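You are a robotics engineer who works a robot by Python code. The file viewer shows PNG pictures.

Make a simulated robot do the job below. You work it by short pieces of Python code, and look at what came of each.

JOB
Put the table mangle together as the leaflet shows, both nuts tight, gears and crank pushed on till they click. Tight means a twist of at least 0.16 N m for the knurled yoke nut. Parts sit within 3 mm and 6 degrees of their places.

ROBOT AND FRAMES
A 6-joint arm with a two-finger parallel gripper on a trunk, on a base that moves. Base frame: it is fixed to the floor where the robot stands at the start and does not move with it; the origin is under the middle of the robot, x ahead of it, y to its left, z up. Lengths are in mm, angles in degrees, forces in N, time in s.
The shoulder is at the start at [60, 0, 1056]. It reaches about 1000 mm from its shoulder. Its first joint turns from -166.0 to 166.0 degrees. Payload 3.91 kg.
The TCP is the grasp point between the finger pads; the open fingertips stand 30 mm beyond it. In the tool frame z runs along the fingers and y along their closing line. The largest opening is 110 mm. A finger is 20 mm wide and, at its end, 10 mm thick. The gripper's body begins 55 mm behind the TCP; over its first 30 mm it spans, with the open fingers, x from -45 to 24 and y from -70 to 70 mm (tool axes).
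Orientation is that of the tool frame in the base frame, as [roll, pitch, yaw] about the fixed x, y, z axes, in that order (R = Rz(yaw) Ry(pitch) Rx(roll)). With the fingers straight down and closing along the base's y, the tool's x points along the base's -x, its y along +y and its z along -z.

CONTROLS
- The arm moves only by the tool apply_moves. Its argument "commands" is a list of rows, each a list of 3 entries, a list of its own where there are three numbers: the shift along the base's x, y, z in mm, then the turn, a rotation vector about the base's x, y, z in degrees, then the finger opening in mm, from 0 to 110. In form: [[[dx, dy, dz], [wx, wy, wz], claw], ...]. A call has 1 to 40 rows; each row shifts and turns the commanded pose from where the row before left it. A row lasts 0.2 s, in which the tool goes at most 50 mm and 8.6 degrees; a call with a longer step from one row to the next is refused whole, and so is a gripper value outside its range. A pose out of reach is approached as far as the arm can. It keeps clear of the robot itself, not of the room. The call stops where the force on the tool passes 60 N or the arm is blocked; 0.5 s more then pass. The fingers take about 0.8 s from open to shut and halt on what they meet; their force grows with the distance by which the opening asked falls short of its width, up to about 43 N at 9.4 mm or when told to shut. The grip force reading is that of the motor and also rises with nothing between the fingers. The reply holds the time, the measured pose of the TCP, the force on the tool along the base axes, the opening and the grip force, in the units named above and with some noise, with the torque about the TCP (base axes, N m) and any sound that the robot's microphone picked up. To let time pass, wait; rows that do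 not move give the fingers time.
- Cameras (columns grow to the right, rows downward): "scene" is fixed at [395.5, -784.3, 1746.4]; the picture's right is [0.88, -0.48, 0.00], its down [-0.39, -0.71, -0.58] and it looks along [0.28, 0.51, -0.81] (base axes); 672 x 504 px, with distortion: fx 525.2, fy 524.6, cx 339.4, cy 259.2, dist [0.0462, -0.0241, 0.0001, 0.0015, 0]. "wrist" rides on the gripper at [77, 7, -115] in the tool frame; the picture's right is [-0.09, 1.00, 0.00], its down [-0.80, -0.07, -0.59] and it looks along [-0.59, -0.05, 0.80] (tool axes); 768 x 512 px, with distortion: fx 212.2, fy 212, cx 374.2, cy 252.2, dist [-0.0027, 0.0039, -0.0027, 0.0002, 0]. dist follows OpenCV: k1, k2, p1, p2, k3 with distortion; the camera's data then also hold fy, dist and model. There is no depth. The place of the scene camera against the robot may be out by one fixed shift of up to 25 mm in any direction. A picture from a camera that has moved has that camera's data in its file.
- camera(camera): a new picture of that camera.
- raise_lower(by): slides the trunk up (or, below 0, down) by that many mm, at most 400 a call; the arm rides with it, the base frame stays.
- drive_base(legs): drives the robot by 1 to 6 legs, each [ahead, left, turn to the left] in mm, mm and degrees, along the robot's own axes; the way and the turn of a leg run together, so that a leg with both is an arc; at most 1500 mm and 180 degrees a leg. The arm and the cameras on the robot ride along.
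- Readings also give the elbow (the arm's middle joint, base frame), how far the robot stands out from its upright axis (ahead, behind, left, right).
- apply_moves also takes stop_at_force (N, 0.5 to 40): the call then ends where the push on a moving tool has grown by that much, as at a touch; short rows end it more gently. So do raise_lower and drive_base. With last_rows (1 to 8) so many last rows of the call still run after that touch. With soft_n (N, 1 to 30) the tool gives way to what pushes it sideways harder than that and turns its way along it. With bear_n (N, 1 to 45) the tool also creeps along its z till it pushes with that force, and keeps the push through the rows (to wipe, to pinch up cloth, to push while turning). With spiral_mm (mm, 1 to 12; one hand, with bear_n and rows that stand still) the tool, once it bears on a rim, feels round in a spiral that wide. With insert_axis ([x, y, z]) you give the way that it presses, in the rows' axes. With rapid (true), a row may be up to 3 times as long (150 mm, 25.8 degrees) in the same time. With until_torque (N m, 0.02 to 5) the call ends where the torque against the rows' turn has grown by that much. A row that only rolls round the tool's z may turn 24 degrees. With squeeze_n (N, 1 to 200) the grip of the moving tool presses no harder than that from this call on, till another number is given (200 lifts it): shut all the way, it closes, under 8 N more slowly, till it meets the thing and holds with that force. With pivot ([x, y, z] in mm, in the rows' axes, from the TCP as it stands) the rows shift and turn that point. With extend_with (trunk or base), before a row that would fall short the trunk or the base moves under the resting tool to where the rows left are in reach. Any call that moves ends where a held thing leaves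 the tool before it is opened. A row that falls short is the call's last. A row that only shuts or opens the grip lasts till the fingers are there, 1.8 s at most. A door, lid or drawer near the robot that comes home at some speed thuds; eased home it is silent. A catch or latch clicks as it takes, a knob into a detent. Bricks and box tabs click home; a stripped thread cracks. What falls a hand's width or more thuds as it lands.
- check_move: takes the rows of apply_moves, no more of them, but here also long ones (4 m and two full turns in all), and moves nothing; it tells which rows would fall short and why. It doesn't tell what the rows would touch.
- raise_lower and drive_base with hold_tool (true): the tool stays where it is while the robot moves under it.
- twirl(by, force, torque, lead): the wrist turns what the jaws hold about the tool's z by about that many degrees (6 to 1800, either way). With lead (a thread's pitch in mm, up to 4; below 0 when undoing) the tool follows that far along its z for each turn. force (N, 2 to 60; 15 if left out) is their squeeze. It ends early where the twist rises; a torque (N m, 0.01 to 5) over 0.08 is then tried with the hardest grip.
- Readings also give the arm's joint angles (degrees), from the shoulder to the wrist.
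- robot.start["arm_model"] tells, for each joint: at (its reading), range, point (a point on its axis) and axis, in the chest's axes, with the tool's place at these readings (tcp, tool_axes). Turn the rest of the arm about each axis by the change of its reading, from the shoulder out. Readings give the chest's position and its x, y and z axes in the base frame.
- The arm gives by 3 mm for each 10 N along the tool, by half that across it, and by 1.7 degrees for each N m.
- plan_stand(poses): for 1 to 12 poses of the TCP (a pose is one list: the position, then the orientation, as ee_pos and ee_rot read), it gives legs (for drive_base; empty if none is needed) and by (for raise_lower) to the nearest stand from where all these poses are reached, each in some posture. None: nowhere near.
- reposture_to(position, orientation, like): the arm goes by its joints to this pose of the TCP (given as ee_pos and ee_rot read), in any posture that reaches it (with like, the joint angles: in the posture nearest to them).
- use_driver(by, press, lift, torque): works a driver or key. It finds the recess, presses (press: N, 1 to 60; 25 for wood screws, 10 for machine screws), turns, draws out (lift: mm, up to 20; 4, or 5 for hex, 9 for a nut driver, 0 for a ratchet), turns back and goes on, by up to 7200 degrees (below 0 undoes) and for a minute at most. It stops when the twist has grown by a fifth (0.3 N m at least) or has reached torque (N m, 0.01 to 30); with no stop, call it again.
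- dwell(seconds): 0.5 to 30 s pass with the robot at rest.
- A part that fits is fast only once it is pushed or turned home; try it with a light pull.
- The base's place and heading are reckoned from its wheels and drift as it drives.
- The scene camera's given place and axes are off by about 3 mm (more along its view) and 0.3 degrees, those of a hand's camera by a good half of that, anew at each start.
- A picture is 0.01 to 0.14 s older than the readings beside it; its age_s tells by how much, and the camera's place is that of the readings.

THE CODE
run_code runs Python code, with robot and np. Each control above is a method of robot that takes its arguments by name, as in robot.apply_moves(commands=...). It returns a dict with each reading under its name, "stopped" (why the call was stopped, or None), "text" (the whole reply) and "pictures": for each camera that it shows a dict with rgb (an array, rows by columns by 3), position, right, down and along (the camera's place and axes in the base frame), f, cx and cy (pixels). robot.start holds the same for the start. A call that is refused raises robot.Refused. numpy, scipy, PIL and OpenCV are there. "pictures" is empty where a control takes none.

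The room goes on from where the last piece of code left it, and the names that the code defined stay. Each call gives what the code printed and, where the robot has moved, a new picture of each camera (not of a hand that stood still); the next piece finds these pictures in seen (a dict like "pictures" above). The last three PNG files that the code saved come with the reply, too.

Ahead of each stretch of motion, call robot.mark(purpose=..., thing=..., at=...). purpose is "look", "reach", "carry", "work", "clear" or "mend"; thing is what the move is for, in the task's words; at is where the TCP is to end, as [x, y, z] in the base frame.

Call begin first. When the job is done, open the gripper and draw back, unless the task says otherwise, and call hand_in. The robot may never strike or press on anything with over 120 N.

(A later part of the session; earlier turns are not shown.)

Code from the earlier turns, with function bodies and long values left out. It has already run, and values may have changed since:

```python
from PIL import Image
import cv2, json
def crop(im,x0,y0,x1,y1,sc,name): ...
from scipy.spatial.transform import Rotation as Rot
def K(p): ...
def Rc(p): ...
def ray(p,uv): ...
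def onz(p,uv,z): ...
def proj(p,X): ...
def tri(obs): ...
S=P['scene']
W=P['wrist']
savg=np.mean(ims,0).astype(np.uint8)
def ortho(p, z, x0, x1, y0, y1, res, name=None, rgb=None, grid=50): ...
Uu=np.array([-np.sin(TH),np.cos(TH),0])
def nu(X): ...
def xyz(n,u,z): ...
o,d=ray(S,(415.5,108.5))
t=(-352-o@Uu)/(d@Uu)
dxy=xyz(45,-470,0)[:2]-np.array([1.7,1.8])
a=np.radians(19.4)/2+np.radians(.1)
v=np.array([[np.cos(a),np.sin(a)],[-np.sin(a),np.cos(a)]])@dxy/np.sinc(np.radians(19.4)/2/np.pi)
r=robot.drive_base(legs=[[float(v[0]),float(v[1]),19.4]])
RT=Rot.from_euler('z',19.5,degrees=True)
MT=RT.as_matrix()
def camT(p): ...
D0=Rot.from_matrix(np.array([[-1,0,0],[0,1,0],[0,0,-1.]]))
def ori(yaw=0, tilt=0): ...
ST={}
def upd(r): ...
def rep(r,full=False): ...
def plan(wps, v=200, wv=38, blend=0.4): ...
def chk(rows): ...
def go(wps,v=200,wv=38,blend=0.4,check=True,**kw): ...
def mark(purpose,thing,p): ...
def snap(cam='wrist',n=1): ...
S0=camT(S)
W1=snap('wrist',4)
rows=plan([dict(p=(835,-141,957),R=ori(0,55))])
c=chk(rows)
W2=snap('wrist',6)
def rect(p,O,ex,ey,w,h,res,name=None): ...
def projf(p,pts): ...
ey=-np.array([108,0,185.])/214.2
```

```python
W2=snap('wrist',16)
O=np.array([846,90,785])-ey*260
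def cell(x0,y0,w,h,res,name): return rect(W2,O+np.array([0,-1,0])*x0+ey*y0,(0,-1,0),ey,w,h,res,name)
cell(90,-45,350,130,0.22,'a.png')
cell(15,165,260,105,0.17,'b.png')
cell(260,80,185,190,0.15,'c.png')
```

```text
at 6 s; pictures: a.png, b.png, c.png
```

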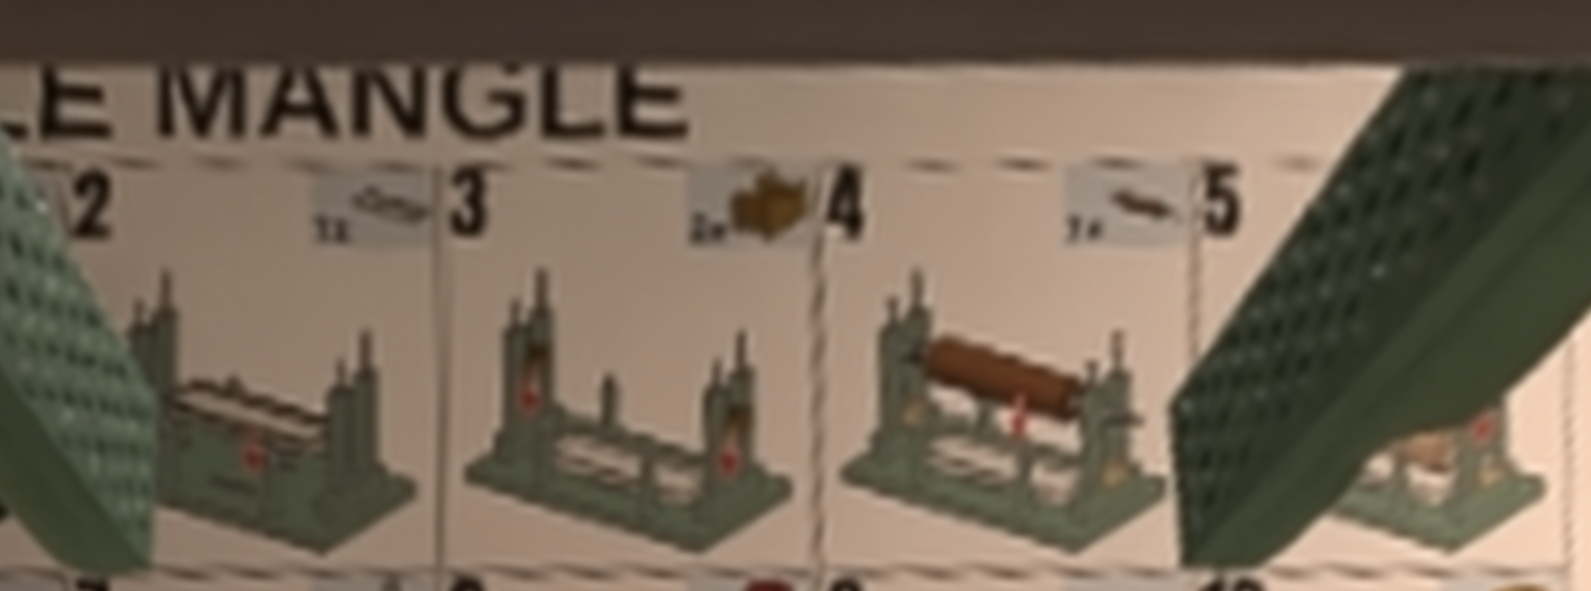

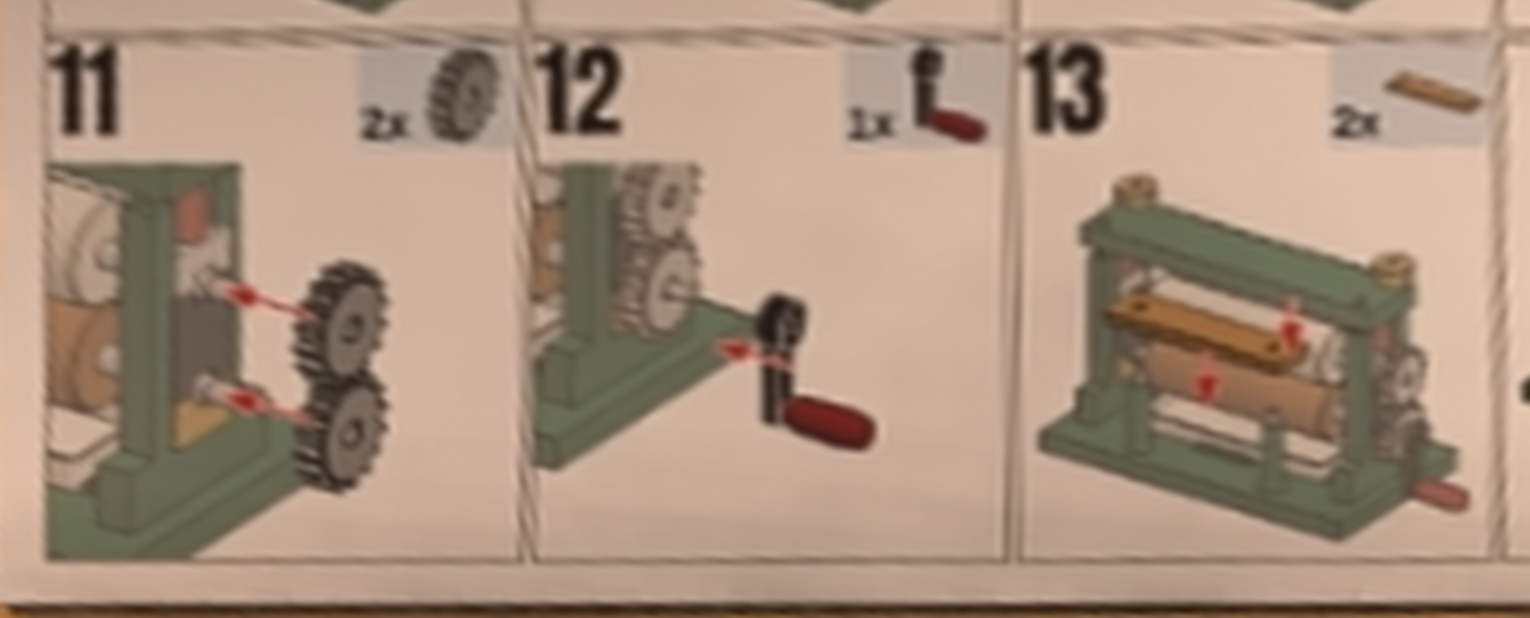

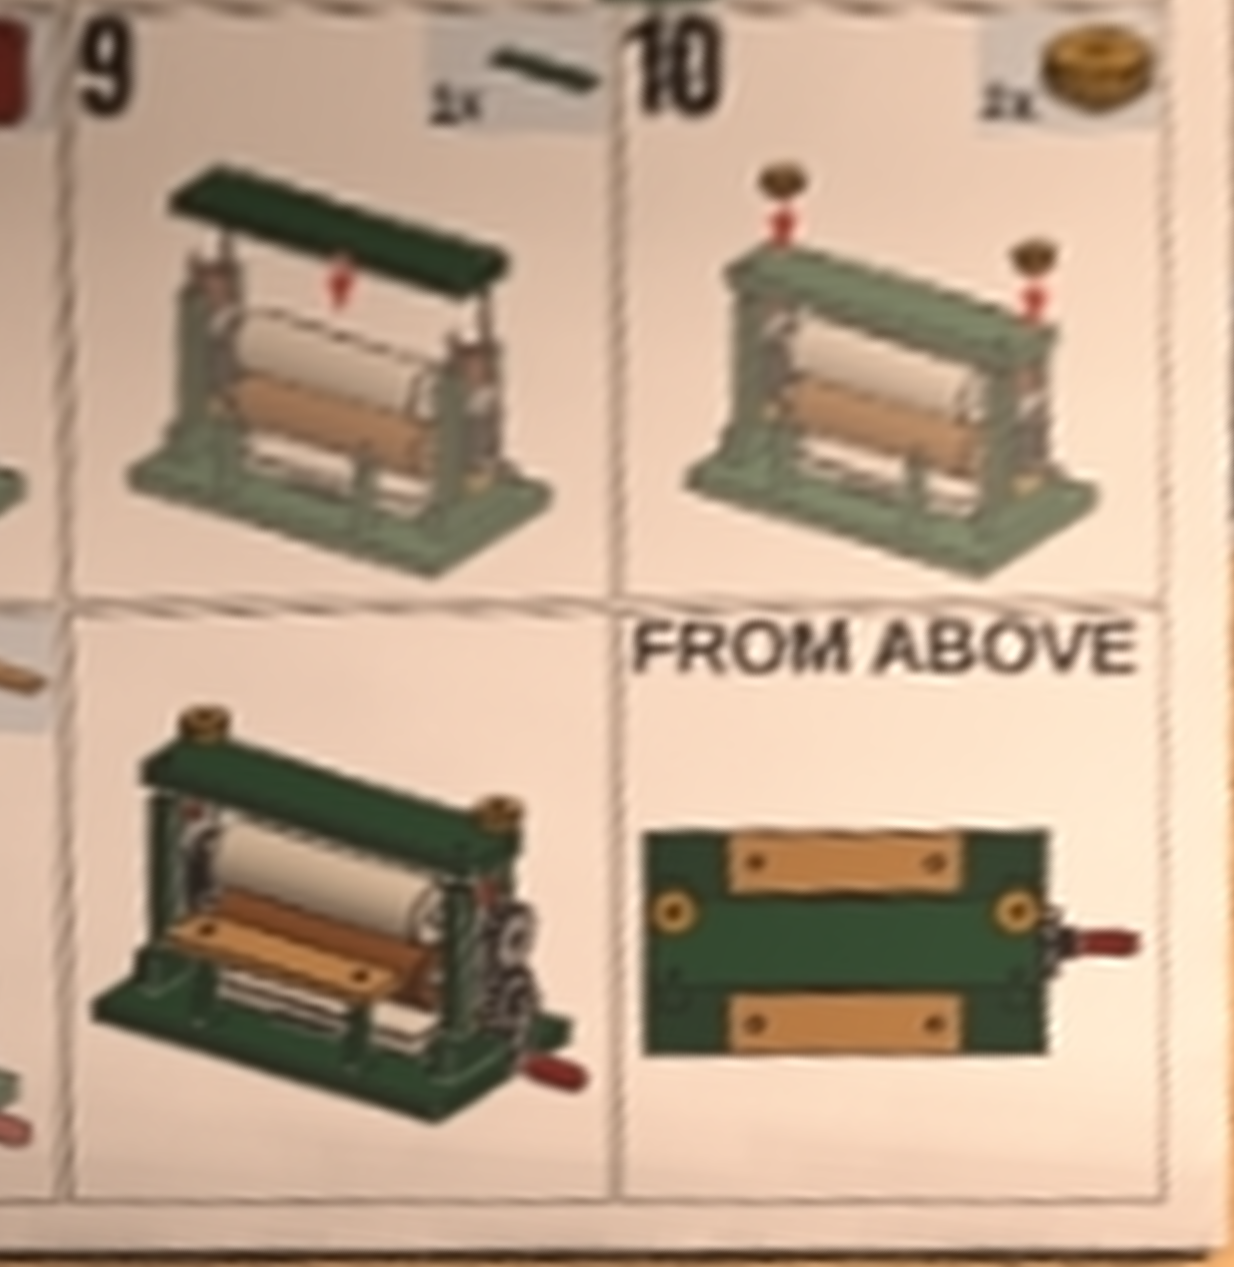

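```python
def zoom(p,x0,y0,x1,y1,sc,name=None,pts=None,step=10,gamma=1.0,lines=None):
    # enlarged crop with pixel ticks (pixel centre coordinates)
    M=np.array([[sc,0,-x0*sc],[0,sc,-y0*sc]],float)
    src=p['rgb']
    if gamma!=1: src=(255*(src/255.)**gamma).astype(np.uint8)
    im=cv2.warpAffine(src,M,(int((x1-x0)*sc),int((y1-y0)*sc)),flags=cv2.INTER_CUBIC)
    for x in range(int(np.ceil(x0/step)*step),int(x1),step):
        c=int((x-x0)*sc);cv2.line(im,(c,0),(c,7),(0,255,255),1);cv2.putText(im,str(x),(c+2,17),0,.38,(0,255,255),1)
    for y in range(int(np.ceil(y0/step)*step),int(y1),step):
        c=int((y-y0)*sc);cv2.line(im,(0,c),(7,c),(0,255,255),1);cv2.putText(im,str(y),(9,c+4),0,.38,(0,255,255),1)
    if pts is not None:
        for uv in projf(p,pts):
            cv2.drawMarker(im,(int(round((uv[0]-x0)*sc)),int(round((uv[1]-y0)*sc))),(255,0,255),cv2.MARKER_CROSS,9,1)
    if lines is not None:
        for L in lines:
            uv=(projf(p,L)-[x0,y0])*sc
            cv2.polylines(im,[np.round(uv*16).astype(np.int32)],False,(255,0,255),1,cv2.LINE_AA,4)
    if name: Image.fromarray(im).save(name)
    return im
print(np.std([robot.camera(camera='wrist')['pictures']['wrist']['position'] for i in range(8)],0))
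zoom(W1,90,140,330,320,6,'a.png')
zoom(W1,290,100,490,280,6,'b.png')
zoom(S0,255,190,415,350,8,'c.png')
```

```text
[0. 0. 0.]
at 6 s; pictures: a.png, b.png, c.png
```

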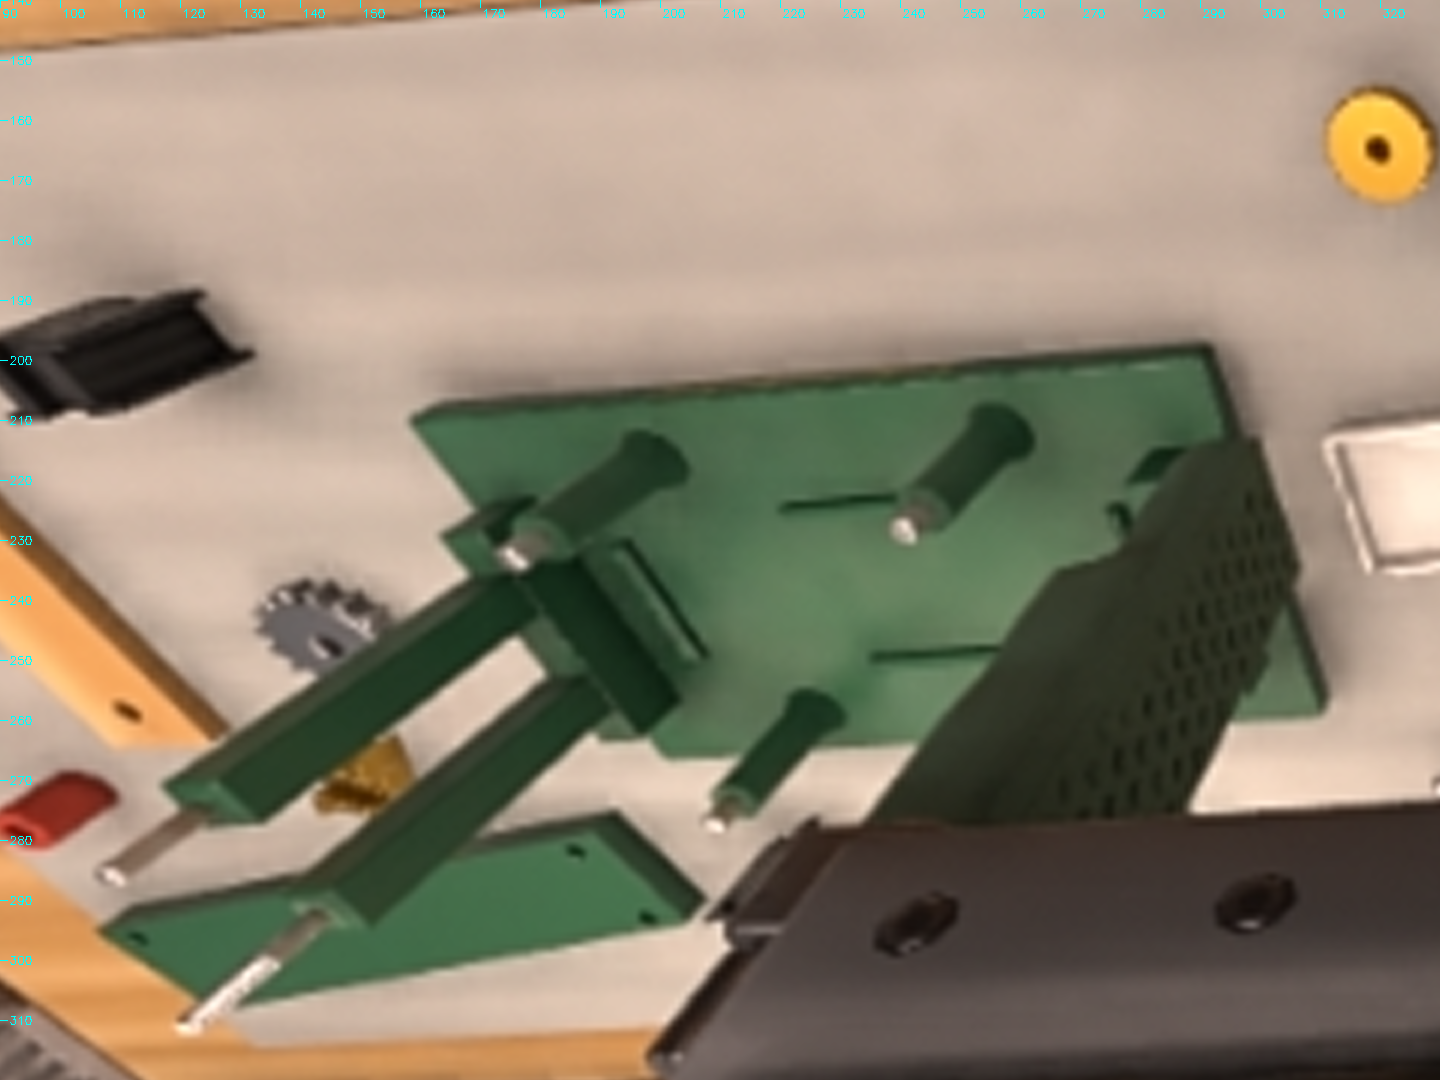

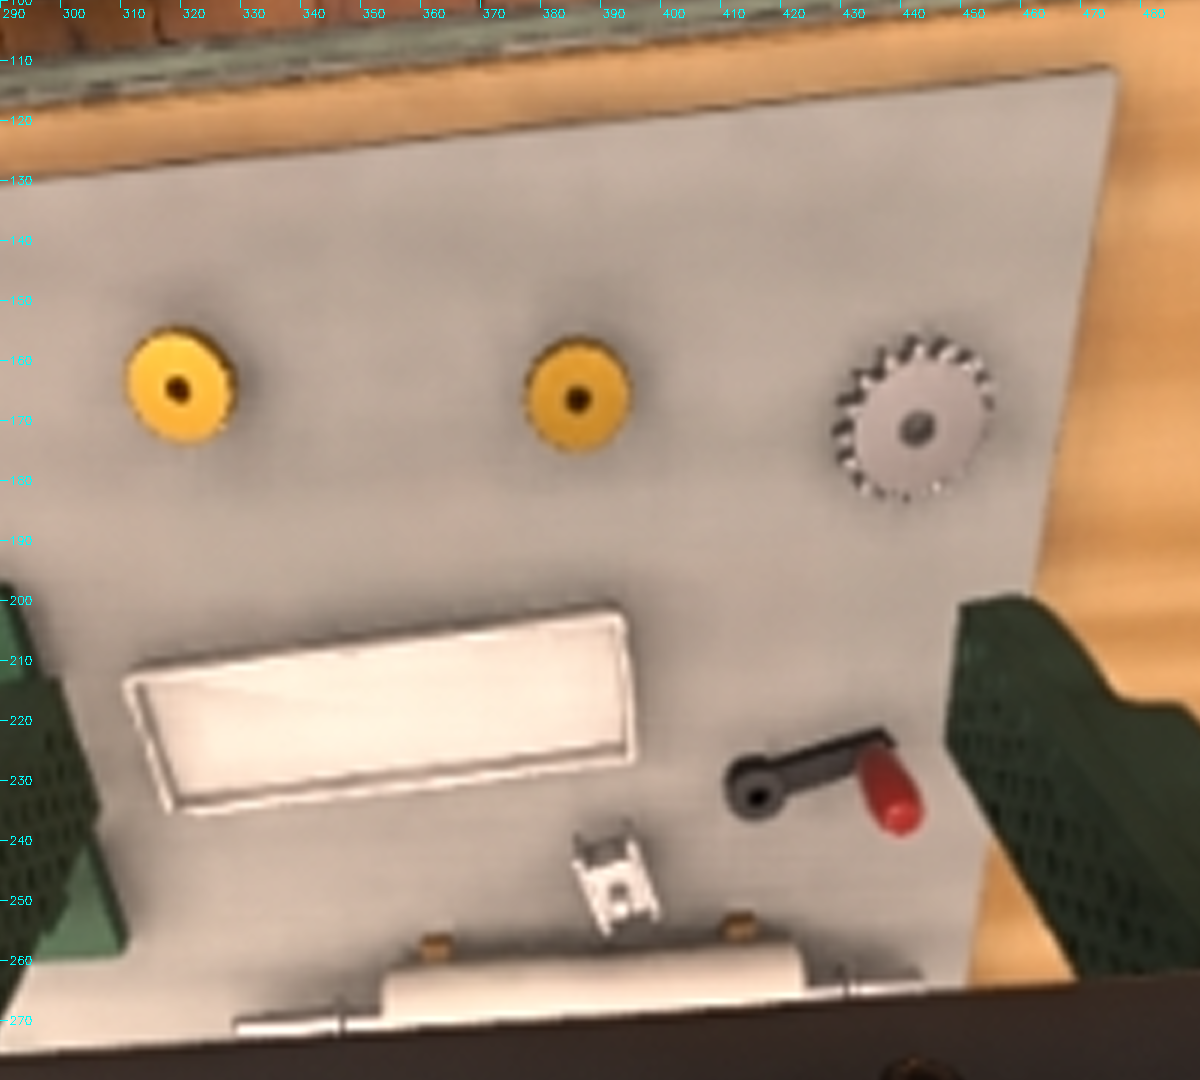

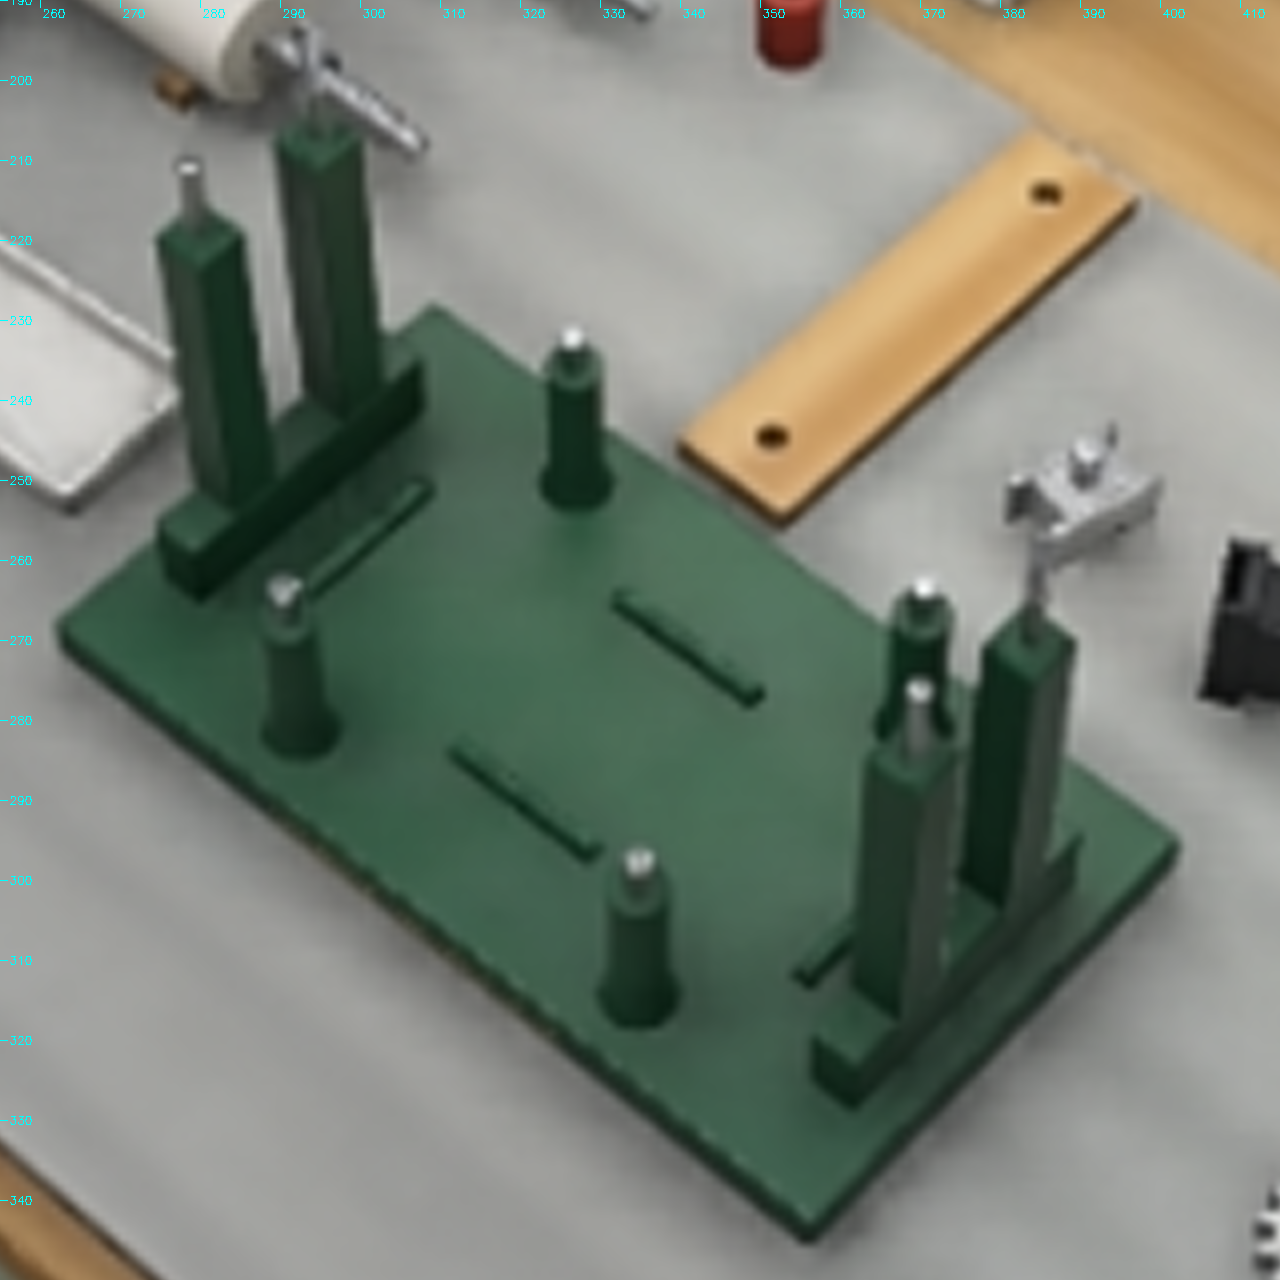

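```python
zoom(S0,125,125,365,285,6,'a.png')
zoom(S0,355,240,600,480,5,'b.png')
zoom(W2,0,0,300,150,5,'c.png')
```

```text
at 6 s; pictures: a.png, b.png, c.png
```

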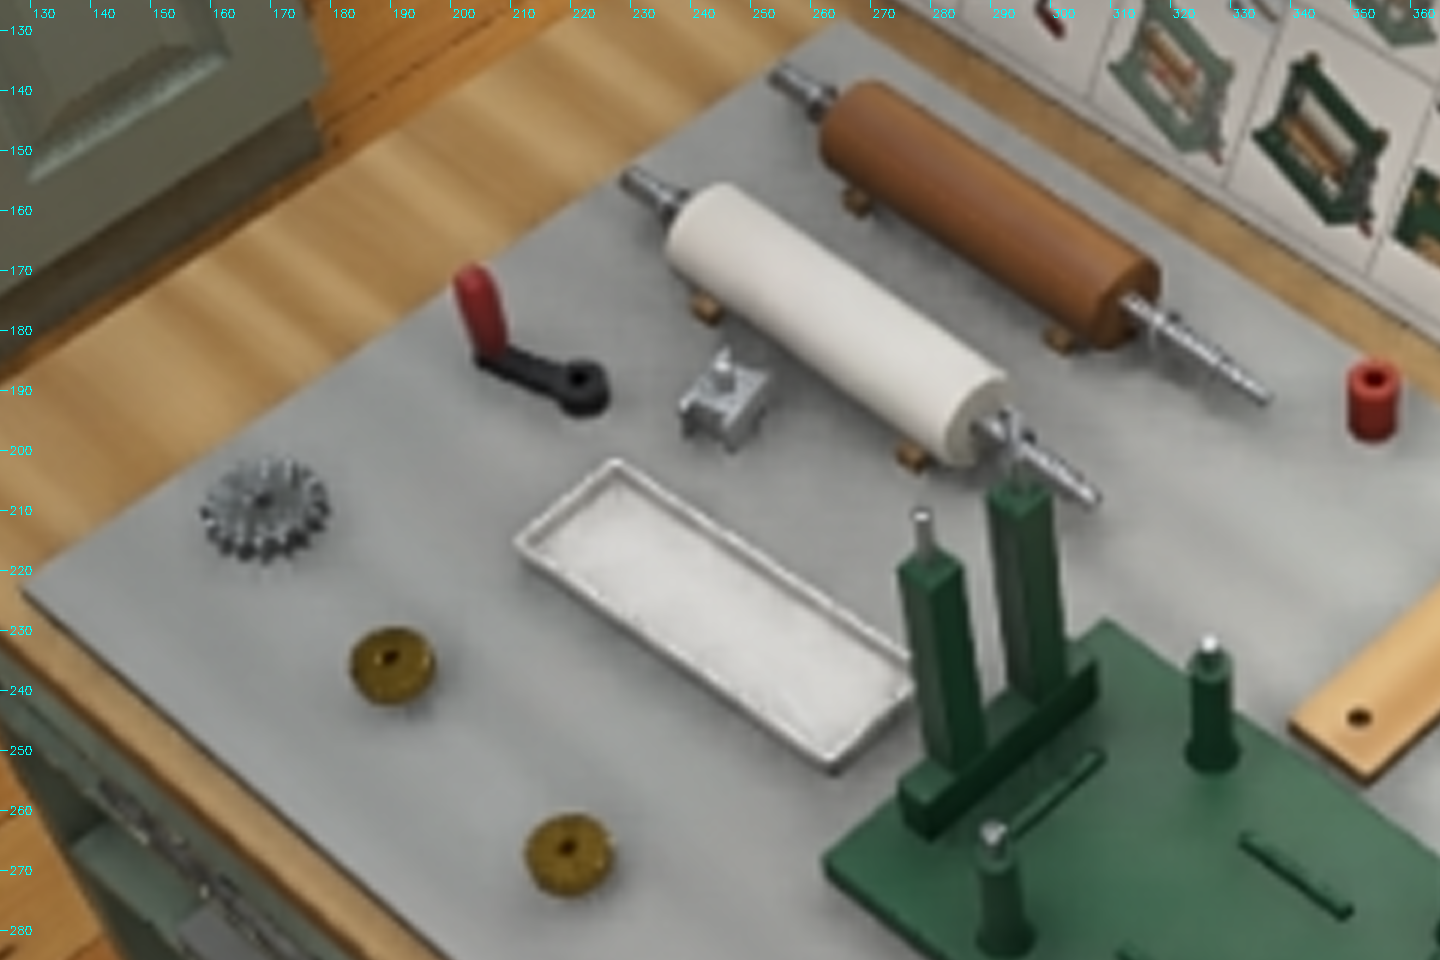

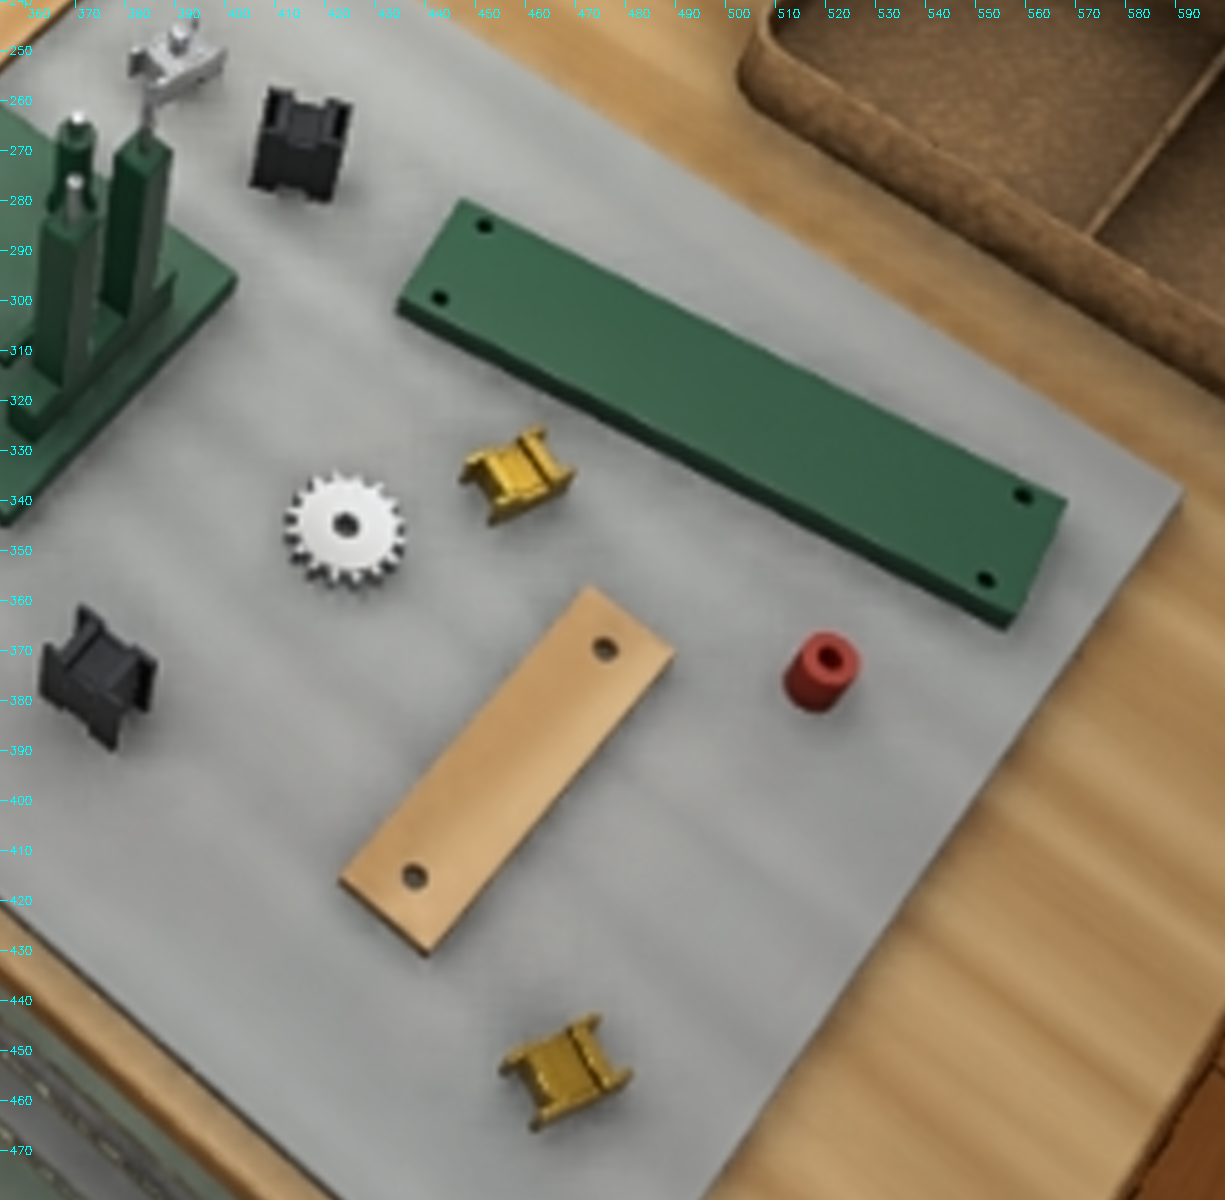

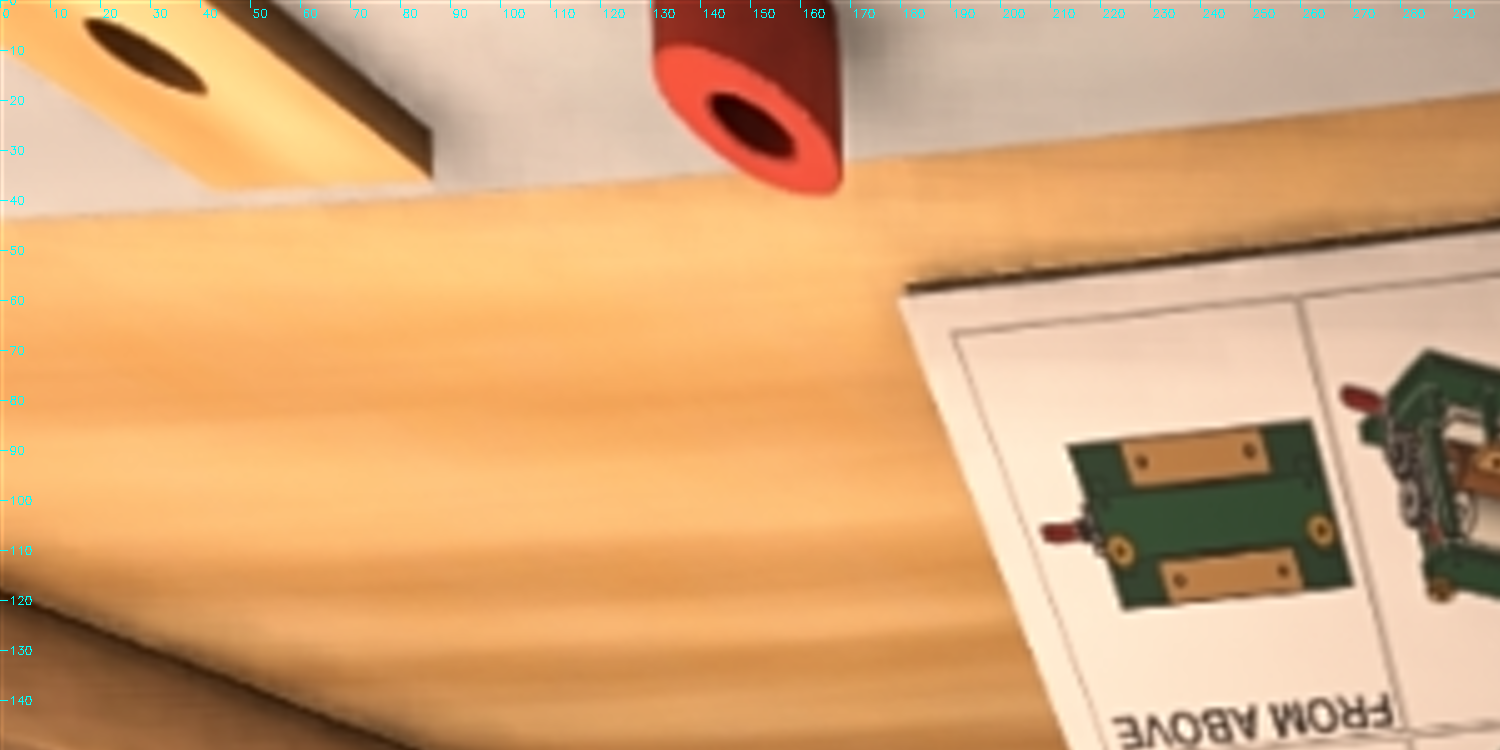

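```python
from scipy.optimize import least_squares
VIEWS={'S0':S0,'W1':W1,'W2':W2}
OBS={}
def ob(view,x0,y0,sc,**k):
    for n,(a,b) in k.items(): OBS.setdefault(n,{})[view]=(x0+a/sc,y0+b/sc)
ob('W1',90,140,6,pinFR=(112,875),studBR=(187,1025),pegFR=(513,555),pegFL=(904,530),pegBR=(716,823),baseFR=(412,420),baseFL=(1203,358),baseBL=(1322,714),yFL=(575,851),yBL=(648,918),yFR=(138,938),b2B=(128,712),gear2=(326,646))
ob('W1',290,100,6,nut2=(178,389),nut1=(578,399),gear1=(917,428),matFL=(1115,70),crank=(758,796),trFR=(122,680),trFL=(624,613),trBL=(634,762),trBR=(172,813))
ob('S0',255,190,8,pinFL=(189,168),pinFR=(919,690),pegFL=(285,587),pegBL=(573,338),pegFR=(639,860),pegBR=(924,587),baseFL=(57,623),baseBL=(435,304),baseFR=(808,1222),baseBR=(1181,843),b1F=(772,436),b1B=(1046,193))
ob('S0',125,125,6,nut1=(391,657),nut2=(568,847),gear1=(263,500),matFL=(20,590),crank=(579,379),trFL=(513,540),trBL=(616,458),trFR=(831,764),red1=(1375,378))
ob('S0',355,240,5,yFL=(440,298),yBL=(485,226),yFR=(986,580),yBR=(1023,496),b2B=(604,649),b2F=(415,877),gear2=(346,525),red2=(830,658))
ob('W2',0,0,5,b1B=(146,57),red1=(750,126))
CAL=np.zeros(12); PTS={}
def cor(p,cal=None):
    cal=CAL if cal is None else cal
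    if p.get('cor'): return p
    q=dict(p); R=Rc(p).T; U_,_,V_=np.linalg.svd(R); R=U_@V_
    if p['f']>400: q['position']=p['position']+cal[:3]; R=R@Rot.from_rotvec(cal[3:6],degrees=True).as_matrix()
    else:
        q['position']=p['position']+R@cal[6:9]; R=R@Rot.from_rotvec(cal[9:12],degrees=True).as_matrix()
        if 'dv' in p: q['position']=q['position']+p['dv'][:3]; R=R@Rot.from_rotvec(p['dv'][3:],degrees=True).as_matrix()
    q['right'],q['down'],q['along']=R.T; q['cor']=True
    return q
def bundle(verbose=True,extra=None):
    global CAL
    names=[n for n in OBS if len(OBS[n])>=2]
    wv=[v for v in VIEWS if v[0]=='W' and any(v in OBS[n] for n in names)]
    x0=np.concatenate([CAL,np.zeros(6*len(wv))]+[tri([(cor(VIEWS[v]),uv) for v,uv in OBS[n].items()])[0] for n in names])
    sig=np.array([15,15,15,.3,.3,.3,1.5,1.5,1.5,.2,.2,.2]); k0=12+6*len(wv)
    idx={v:[i for i,n in enumerate(names) if v in OBS[n]] for v in VIEWS}
    tgt={v:np.array([OBS[names[i]][v] for i in idx[v]]) for v in VIEWS}
    def f(x,det=False):
        res=[x[:12]/sig,x[12:k0]/np.tile([.5,.5,.5,.08,.08,.08],len(wv))];X=x[k0:].reshape(-1,3);D={}
        for v in VIEWS:
            if not idx[v]: continue
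            p=dict(VIEWS[v])
            if v in wv: j=wv.index(v);p['dv']=x[12+6*j:18+6*j]
            e=projf(cor(p,x[:12]),X[idx[v]])-tgt[v];res.append(e.ravel()/0.35);D[v]=e
        if extra: res.append(np.array(extra(dict(zip(names,X)))).ravel())
        return D if det else np.concatenate(res)
    s=least_squares(f,x0,loss='soft_l1',f_scale=2)
    CAL=s.x[:12].copy()
    for j,v in enumerate(wv): VIEWS[v]['dv']=s.x[12+6*j:18+6*j].copy()
    PTS.update(zip(names,s.x[k0:].reshape(-1,3)));D=f(s.x,True)
    print('CAL',np.round(CAL,2).tolist())
    if verbose:
        for i,n in enumerate(names): print(n,PTS[n],{v:round(float(np.linalg.norm(D[v][idx[v].index(i)])),1) for v in OBS[n]})
        print({v:np.round(VIEWS[v]['dv'],2).tolist() for v in wv})
bundle()
```

```text
CAL [-4.74, -1.18, 0.71, -0.14, 0.06, -0.04, 0.01, 0.09, -0.1, -0.03, 0.06, 0.03]
pinFR [ 532.7 -567.9  961.8] {'W1': 0.3, 'S0': 0.3}
pegFR [ 499.  -512.2  866.7] {'W1': 0.3, 'S0': 0.3}
pegFL [ 499.8 -390.2  866.8] {'W1': 0.1, 'S0': 0.1}
pegBR [ 608.8 -511.9  866.6] {'W1': 0.0, 'S0': 0.0}
baseFR [ 479.1 -586.4  801. ] {'W1': 0.0, 'S0': 0.0}
baseFL [ 480.5 -314.9  799. ] {'W1': 0.0, 'S0': 0.0}
baseBL [ 629.4 -315.6  799.7] {'W1': 0.2, 'S0': 0.2}
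yFL [ 675.7 -657.2  800.9] {'W1': 0.1, 'S0': 0.1}
yBL [ 718.3 -650.6  800.6] {'W1': 0.0, 'S0': 0.0}
yFR [ 711.1 -887.5  801.6] {'W1': 0.0, 'S0': 0.0}
b2B [ 591.8 -793.5  795.3] {'W1': 0.1, 'S0': 0.1}
gear2 [ 566.9 -689.2  797.2] {'W1': 0.1, 'S0': 0.0}
nut2 [ 421.7 -242.2  798.8] {'W1': 0.1, 'S0': 0.1}
nut1 [ 435.3 -124.2  797.7] {'W1': 0.1, 'S0': 0.1}
gear1 [453.6 -21.6 794.2] {'W1': 0.0, 'S0': 0.0}
matFL [367.9  27.5 776.3] {'W1': 0.1, 'S0': 0.2}
crank [579.4 -66.3 796. ] {'W1': 0.1, 'S0': 0.1}
trFR [ 513.3 -284.8  796.4] {'W1': 0.2, 'S0': 0.3}
trFL [ 504.8 -112.6  796.1] {'W1': 0.1, 'S0': 0.1}
trBL [ 560.3 -111.   797.4] {'W1': 0.1, 'S0': 0.1}
b1B [ 781.9 -419.4  796.8] {'S0': 0.0, 'W2': 0.0}
red1 [ 783.4 -319.2  814.1] {'S0': 0.0, 'W2': 0.0}
{'W1': [0.02, 0.0, 0.01, -0.01, 0.01, 0.0], 'W2': [-0.02, -0.0, -0.01, 0.0, -0.0, 0.0]}
at 6 s; pictures: none, as the robot has not moved
```

```python
S1=snap('scene',6)
zoom(S1,190,40,340,140,8,'c.png')
mark('reach','drip tray',(537,-198,822))
go([dict(p=(640,-165,1000),R=ori(45,25),w=95),dict(p=(537,-198,950),R=ori(92.8,0),w=80)])
W3=snap('wrist',6);S2=snap('scene',6);VIEWS['W3']=W3
zoom(S2,130,40,330,240,6,'b.png')
zoom(W3,150,0,600,280,3,'a.png',step=20)
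```

```text
t10.5 p [ 536.8 -196.7  950.1] rpy [-0.2 -0.1 92.9] F [ 0.5 -0.2  0.4] M [-0.01, -0.01, 0.01] w 80.0 g 0.0 stop None
    joints allow a turn about the tool's z of: [220.0, -120.0]
at 11 s; pictures: scene, wrist, c.png, b.png, a.png
```

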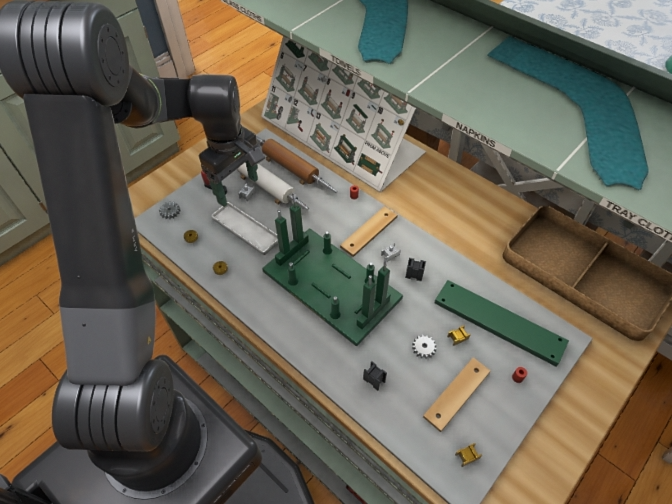

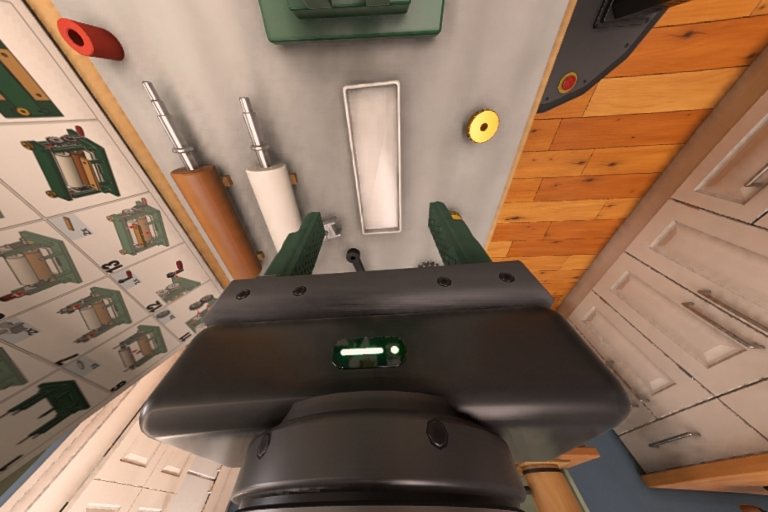

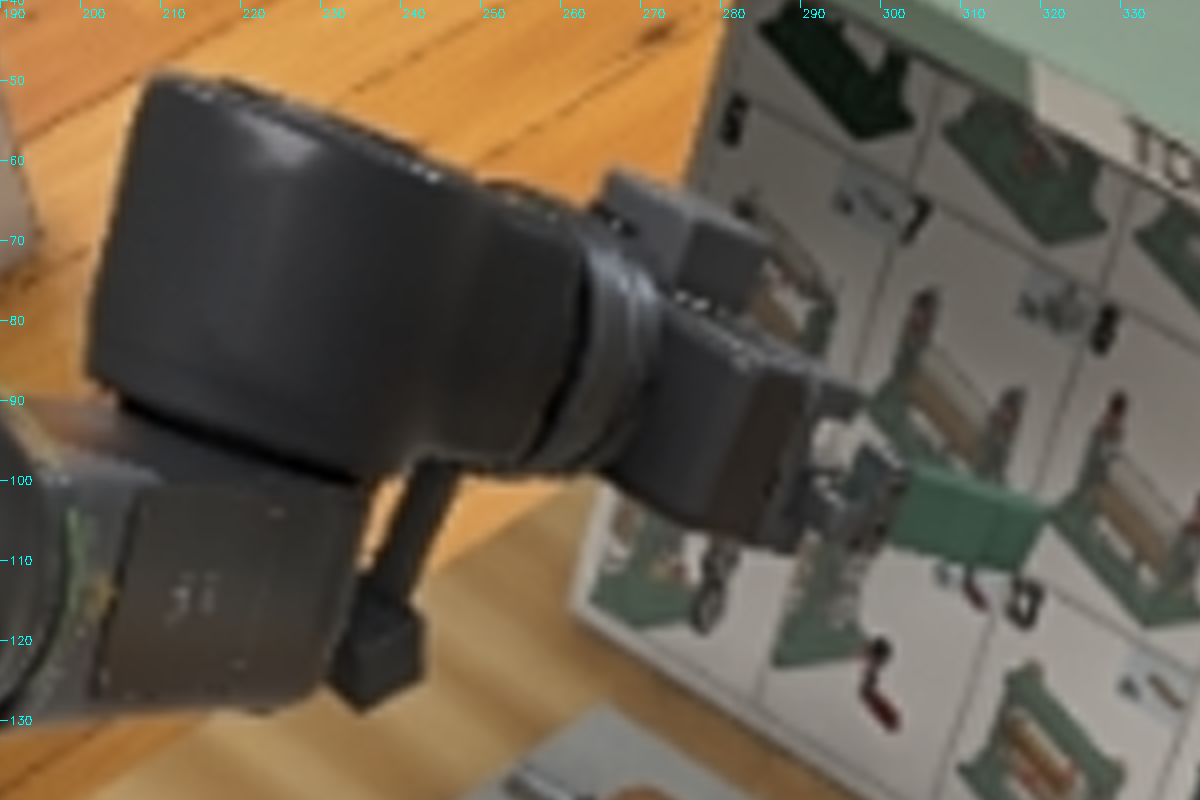

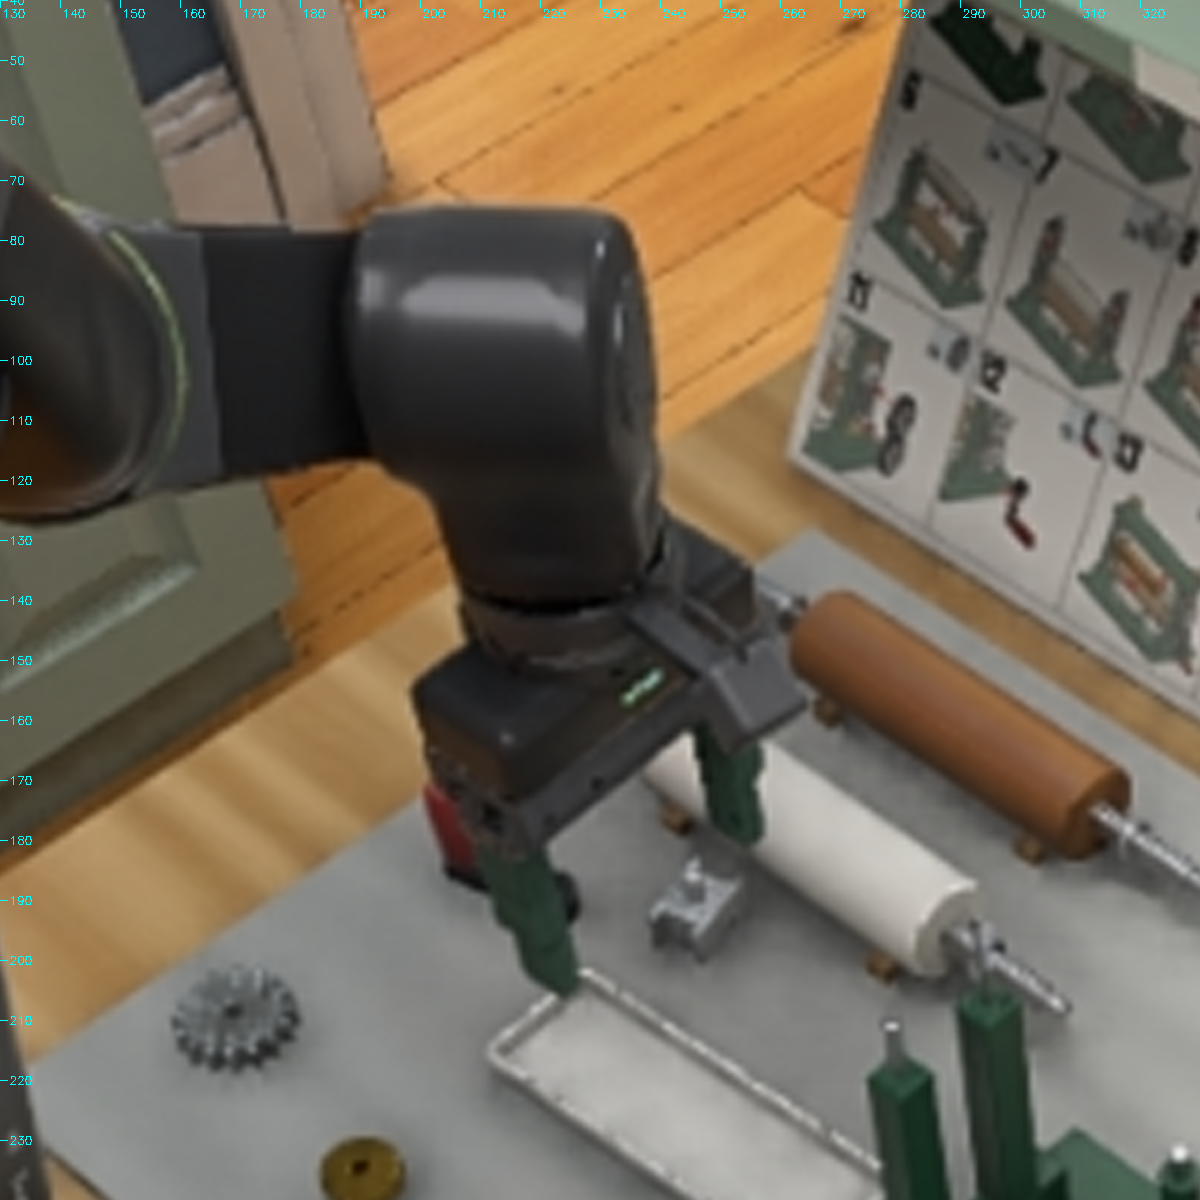

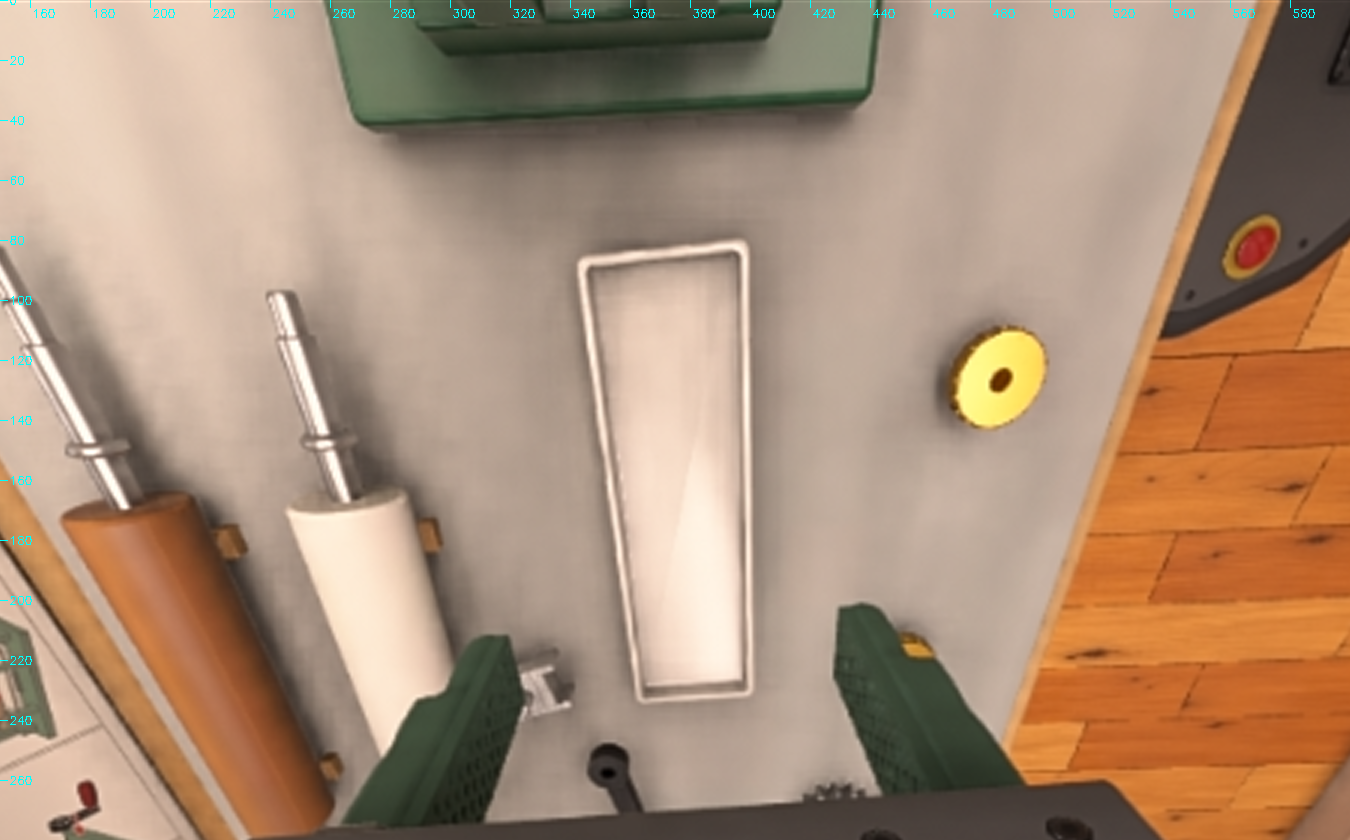

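```python
ob('W3',150,0,3,nut2=(1001,380),trBR=(577,258),trFR=(747,240),trFL=(752,694),trBL=(638,702),crank=(608,772),baseFL=(875,91),baseBL=(352,122))
zoom(W3,40,0,200,180,6,'a.png')
zoom(W3,330,60,420,250,6,'b.png')
bundle()
```

```text
CAL [-4.21, 10.01, -1.98, -0.24, 0.32, -0.13, -0.8, 0.03, -0.42, -0.18, -0.04, -0.04]
pinFR [ 530.4 -563.9  966.6] {'W1': 0.2, 'S0': 0.2}
pegFR [ 497.4 -509.2  872.3] {'W1': 0.3, 'S0': 0.3}
pegFL [ 498.2 -388.7  872.2] {'W1': 0.1, 'S0': 0.1}
pegBR [ 606.  -509.1  872.4] {'W1': 0.0, 'S0': 0.0}
baseFR [ 477.9 -582.9  807.4] {'W1': 0.0, 'S0': 0.0}
baseFL [ 477.7 -315.1  807.3] {'W1': 1.0, 'S0': 0.5, 'W3': 0.3}
baseBL [ 627.9 -314.8  804.8] {'W1': 0.6, 'S0': 0.2, 'W3': 0.2}
yFL [ 672.4 -653.1  807.8] {'W1': 0.1, 'S0': 0.1}
yBL [ 714.6 -646.7  807.5] {'W1': 0.0, 'S0': 0.0}
yFR [ 707.6 -881.2  808.9] {'W1': 0.0, 'S0': 0.0}
b2B [ 589.5 -788.   802.3] {'W1': 0.2, 'S0': 0.1}
gear2 [ 564.8 -684.7  804. ] {'W1': 0.0, 'S0': 0.0}
nut2 [ 421.3 -242.7  804.3] {'W1': 0.1, 'S0': 0.0, 'W3': 0.0}
nut1 [ 434.6 -126.2  803. ] {'W1': 0.1, 'S0': 0.2}
gear1 [452.9 -24.7 799.1] {'W1': 0.0, 'S0': 0.1}
matFL [368.1  23.7 781.2] {'W1': 0.1, 'S0': 0.1}
crank [577.7 -68.8 800.3] {'W1': 0.1, 'S0': 0.2, 'W3': 0.2}
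trFR [ 511.9 -284.5  802. ] {'W1': 0.3, 'S0': 0.3, 'W3': 0.1}
trFL [ 503.6 -114.7  800.9] {'W1': 0.1, 'S0': 0.2, 'W3': 0.1}
trBL [ 558.6 -113.   802.3] {'W1': 0.1, 'S0': 0.2, 'W3': 0.0}
trBR [ 567.1 -281.9  800. ] {'W1': 0.0, 'W3': 0.0}
b1B [ 779.4 -416.9  800.7] {'S0': 0.0, 'W2': 0.0}
red1 [ 780.6 -317.7  818. ] {'S0': 0.1, 'W2': 0.0}
{'W1': [-0.01, -0.03, 0.08, -0.0, 0.0, -0.01], 'W2': [-0.04, -0.0, -0.03, 0.01, -0.0, 0.0], 'W3': [0.05, 0.02, -0.05, -0.03, -0.01, -0.0]}
at 11 s; pictures: a.png, b.png
```

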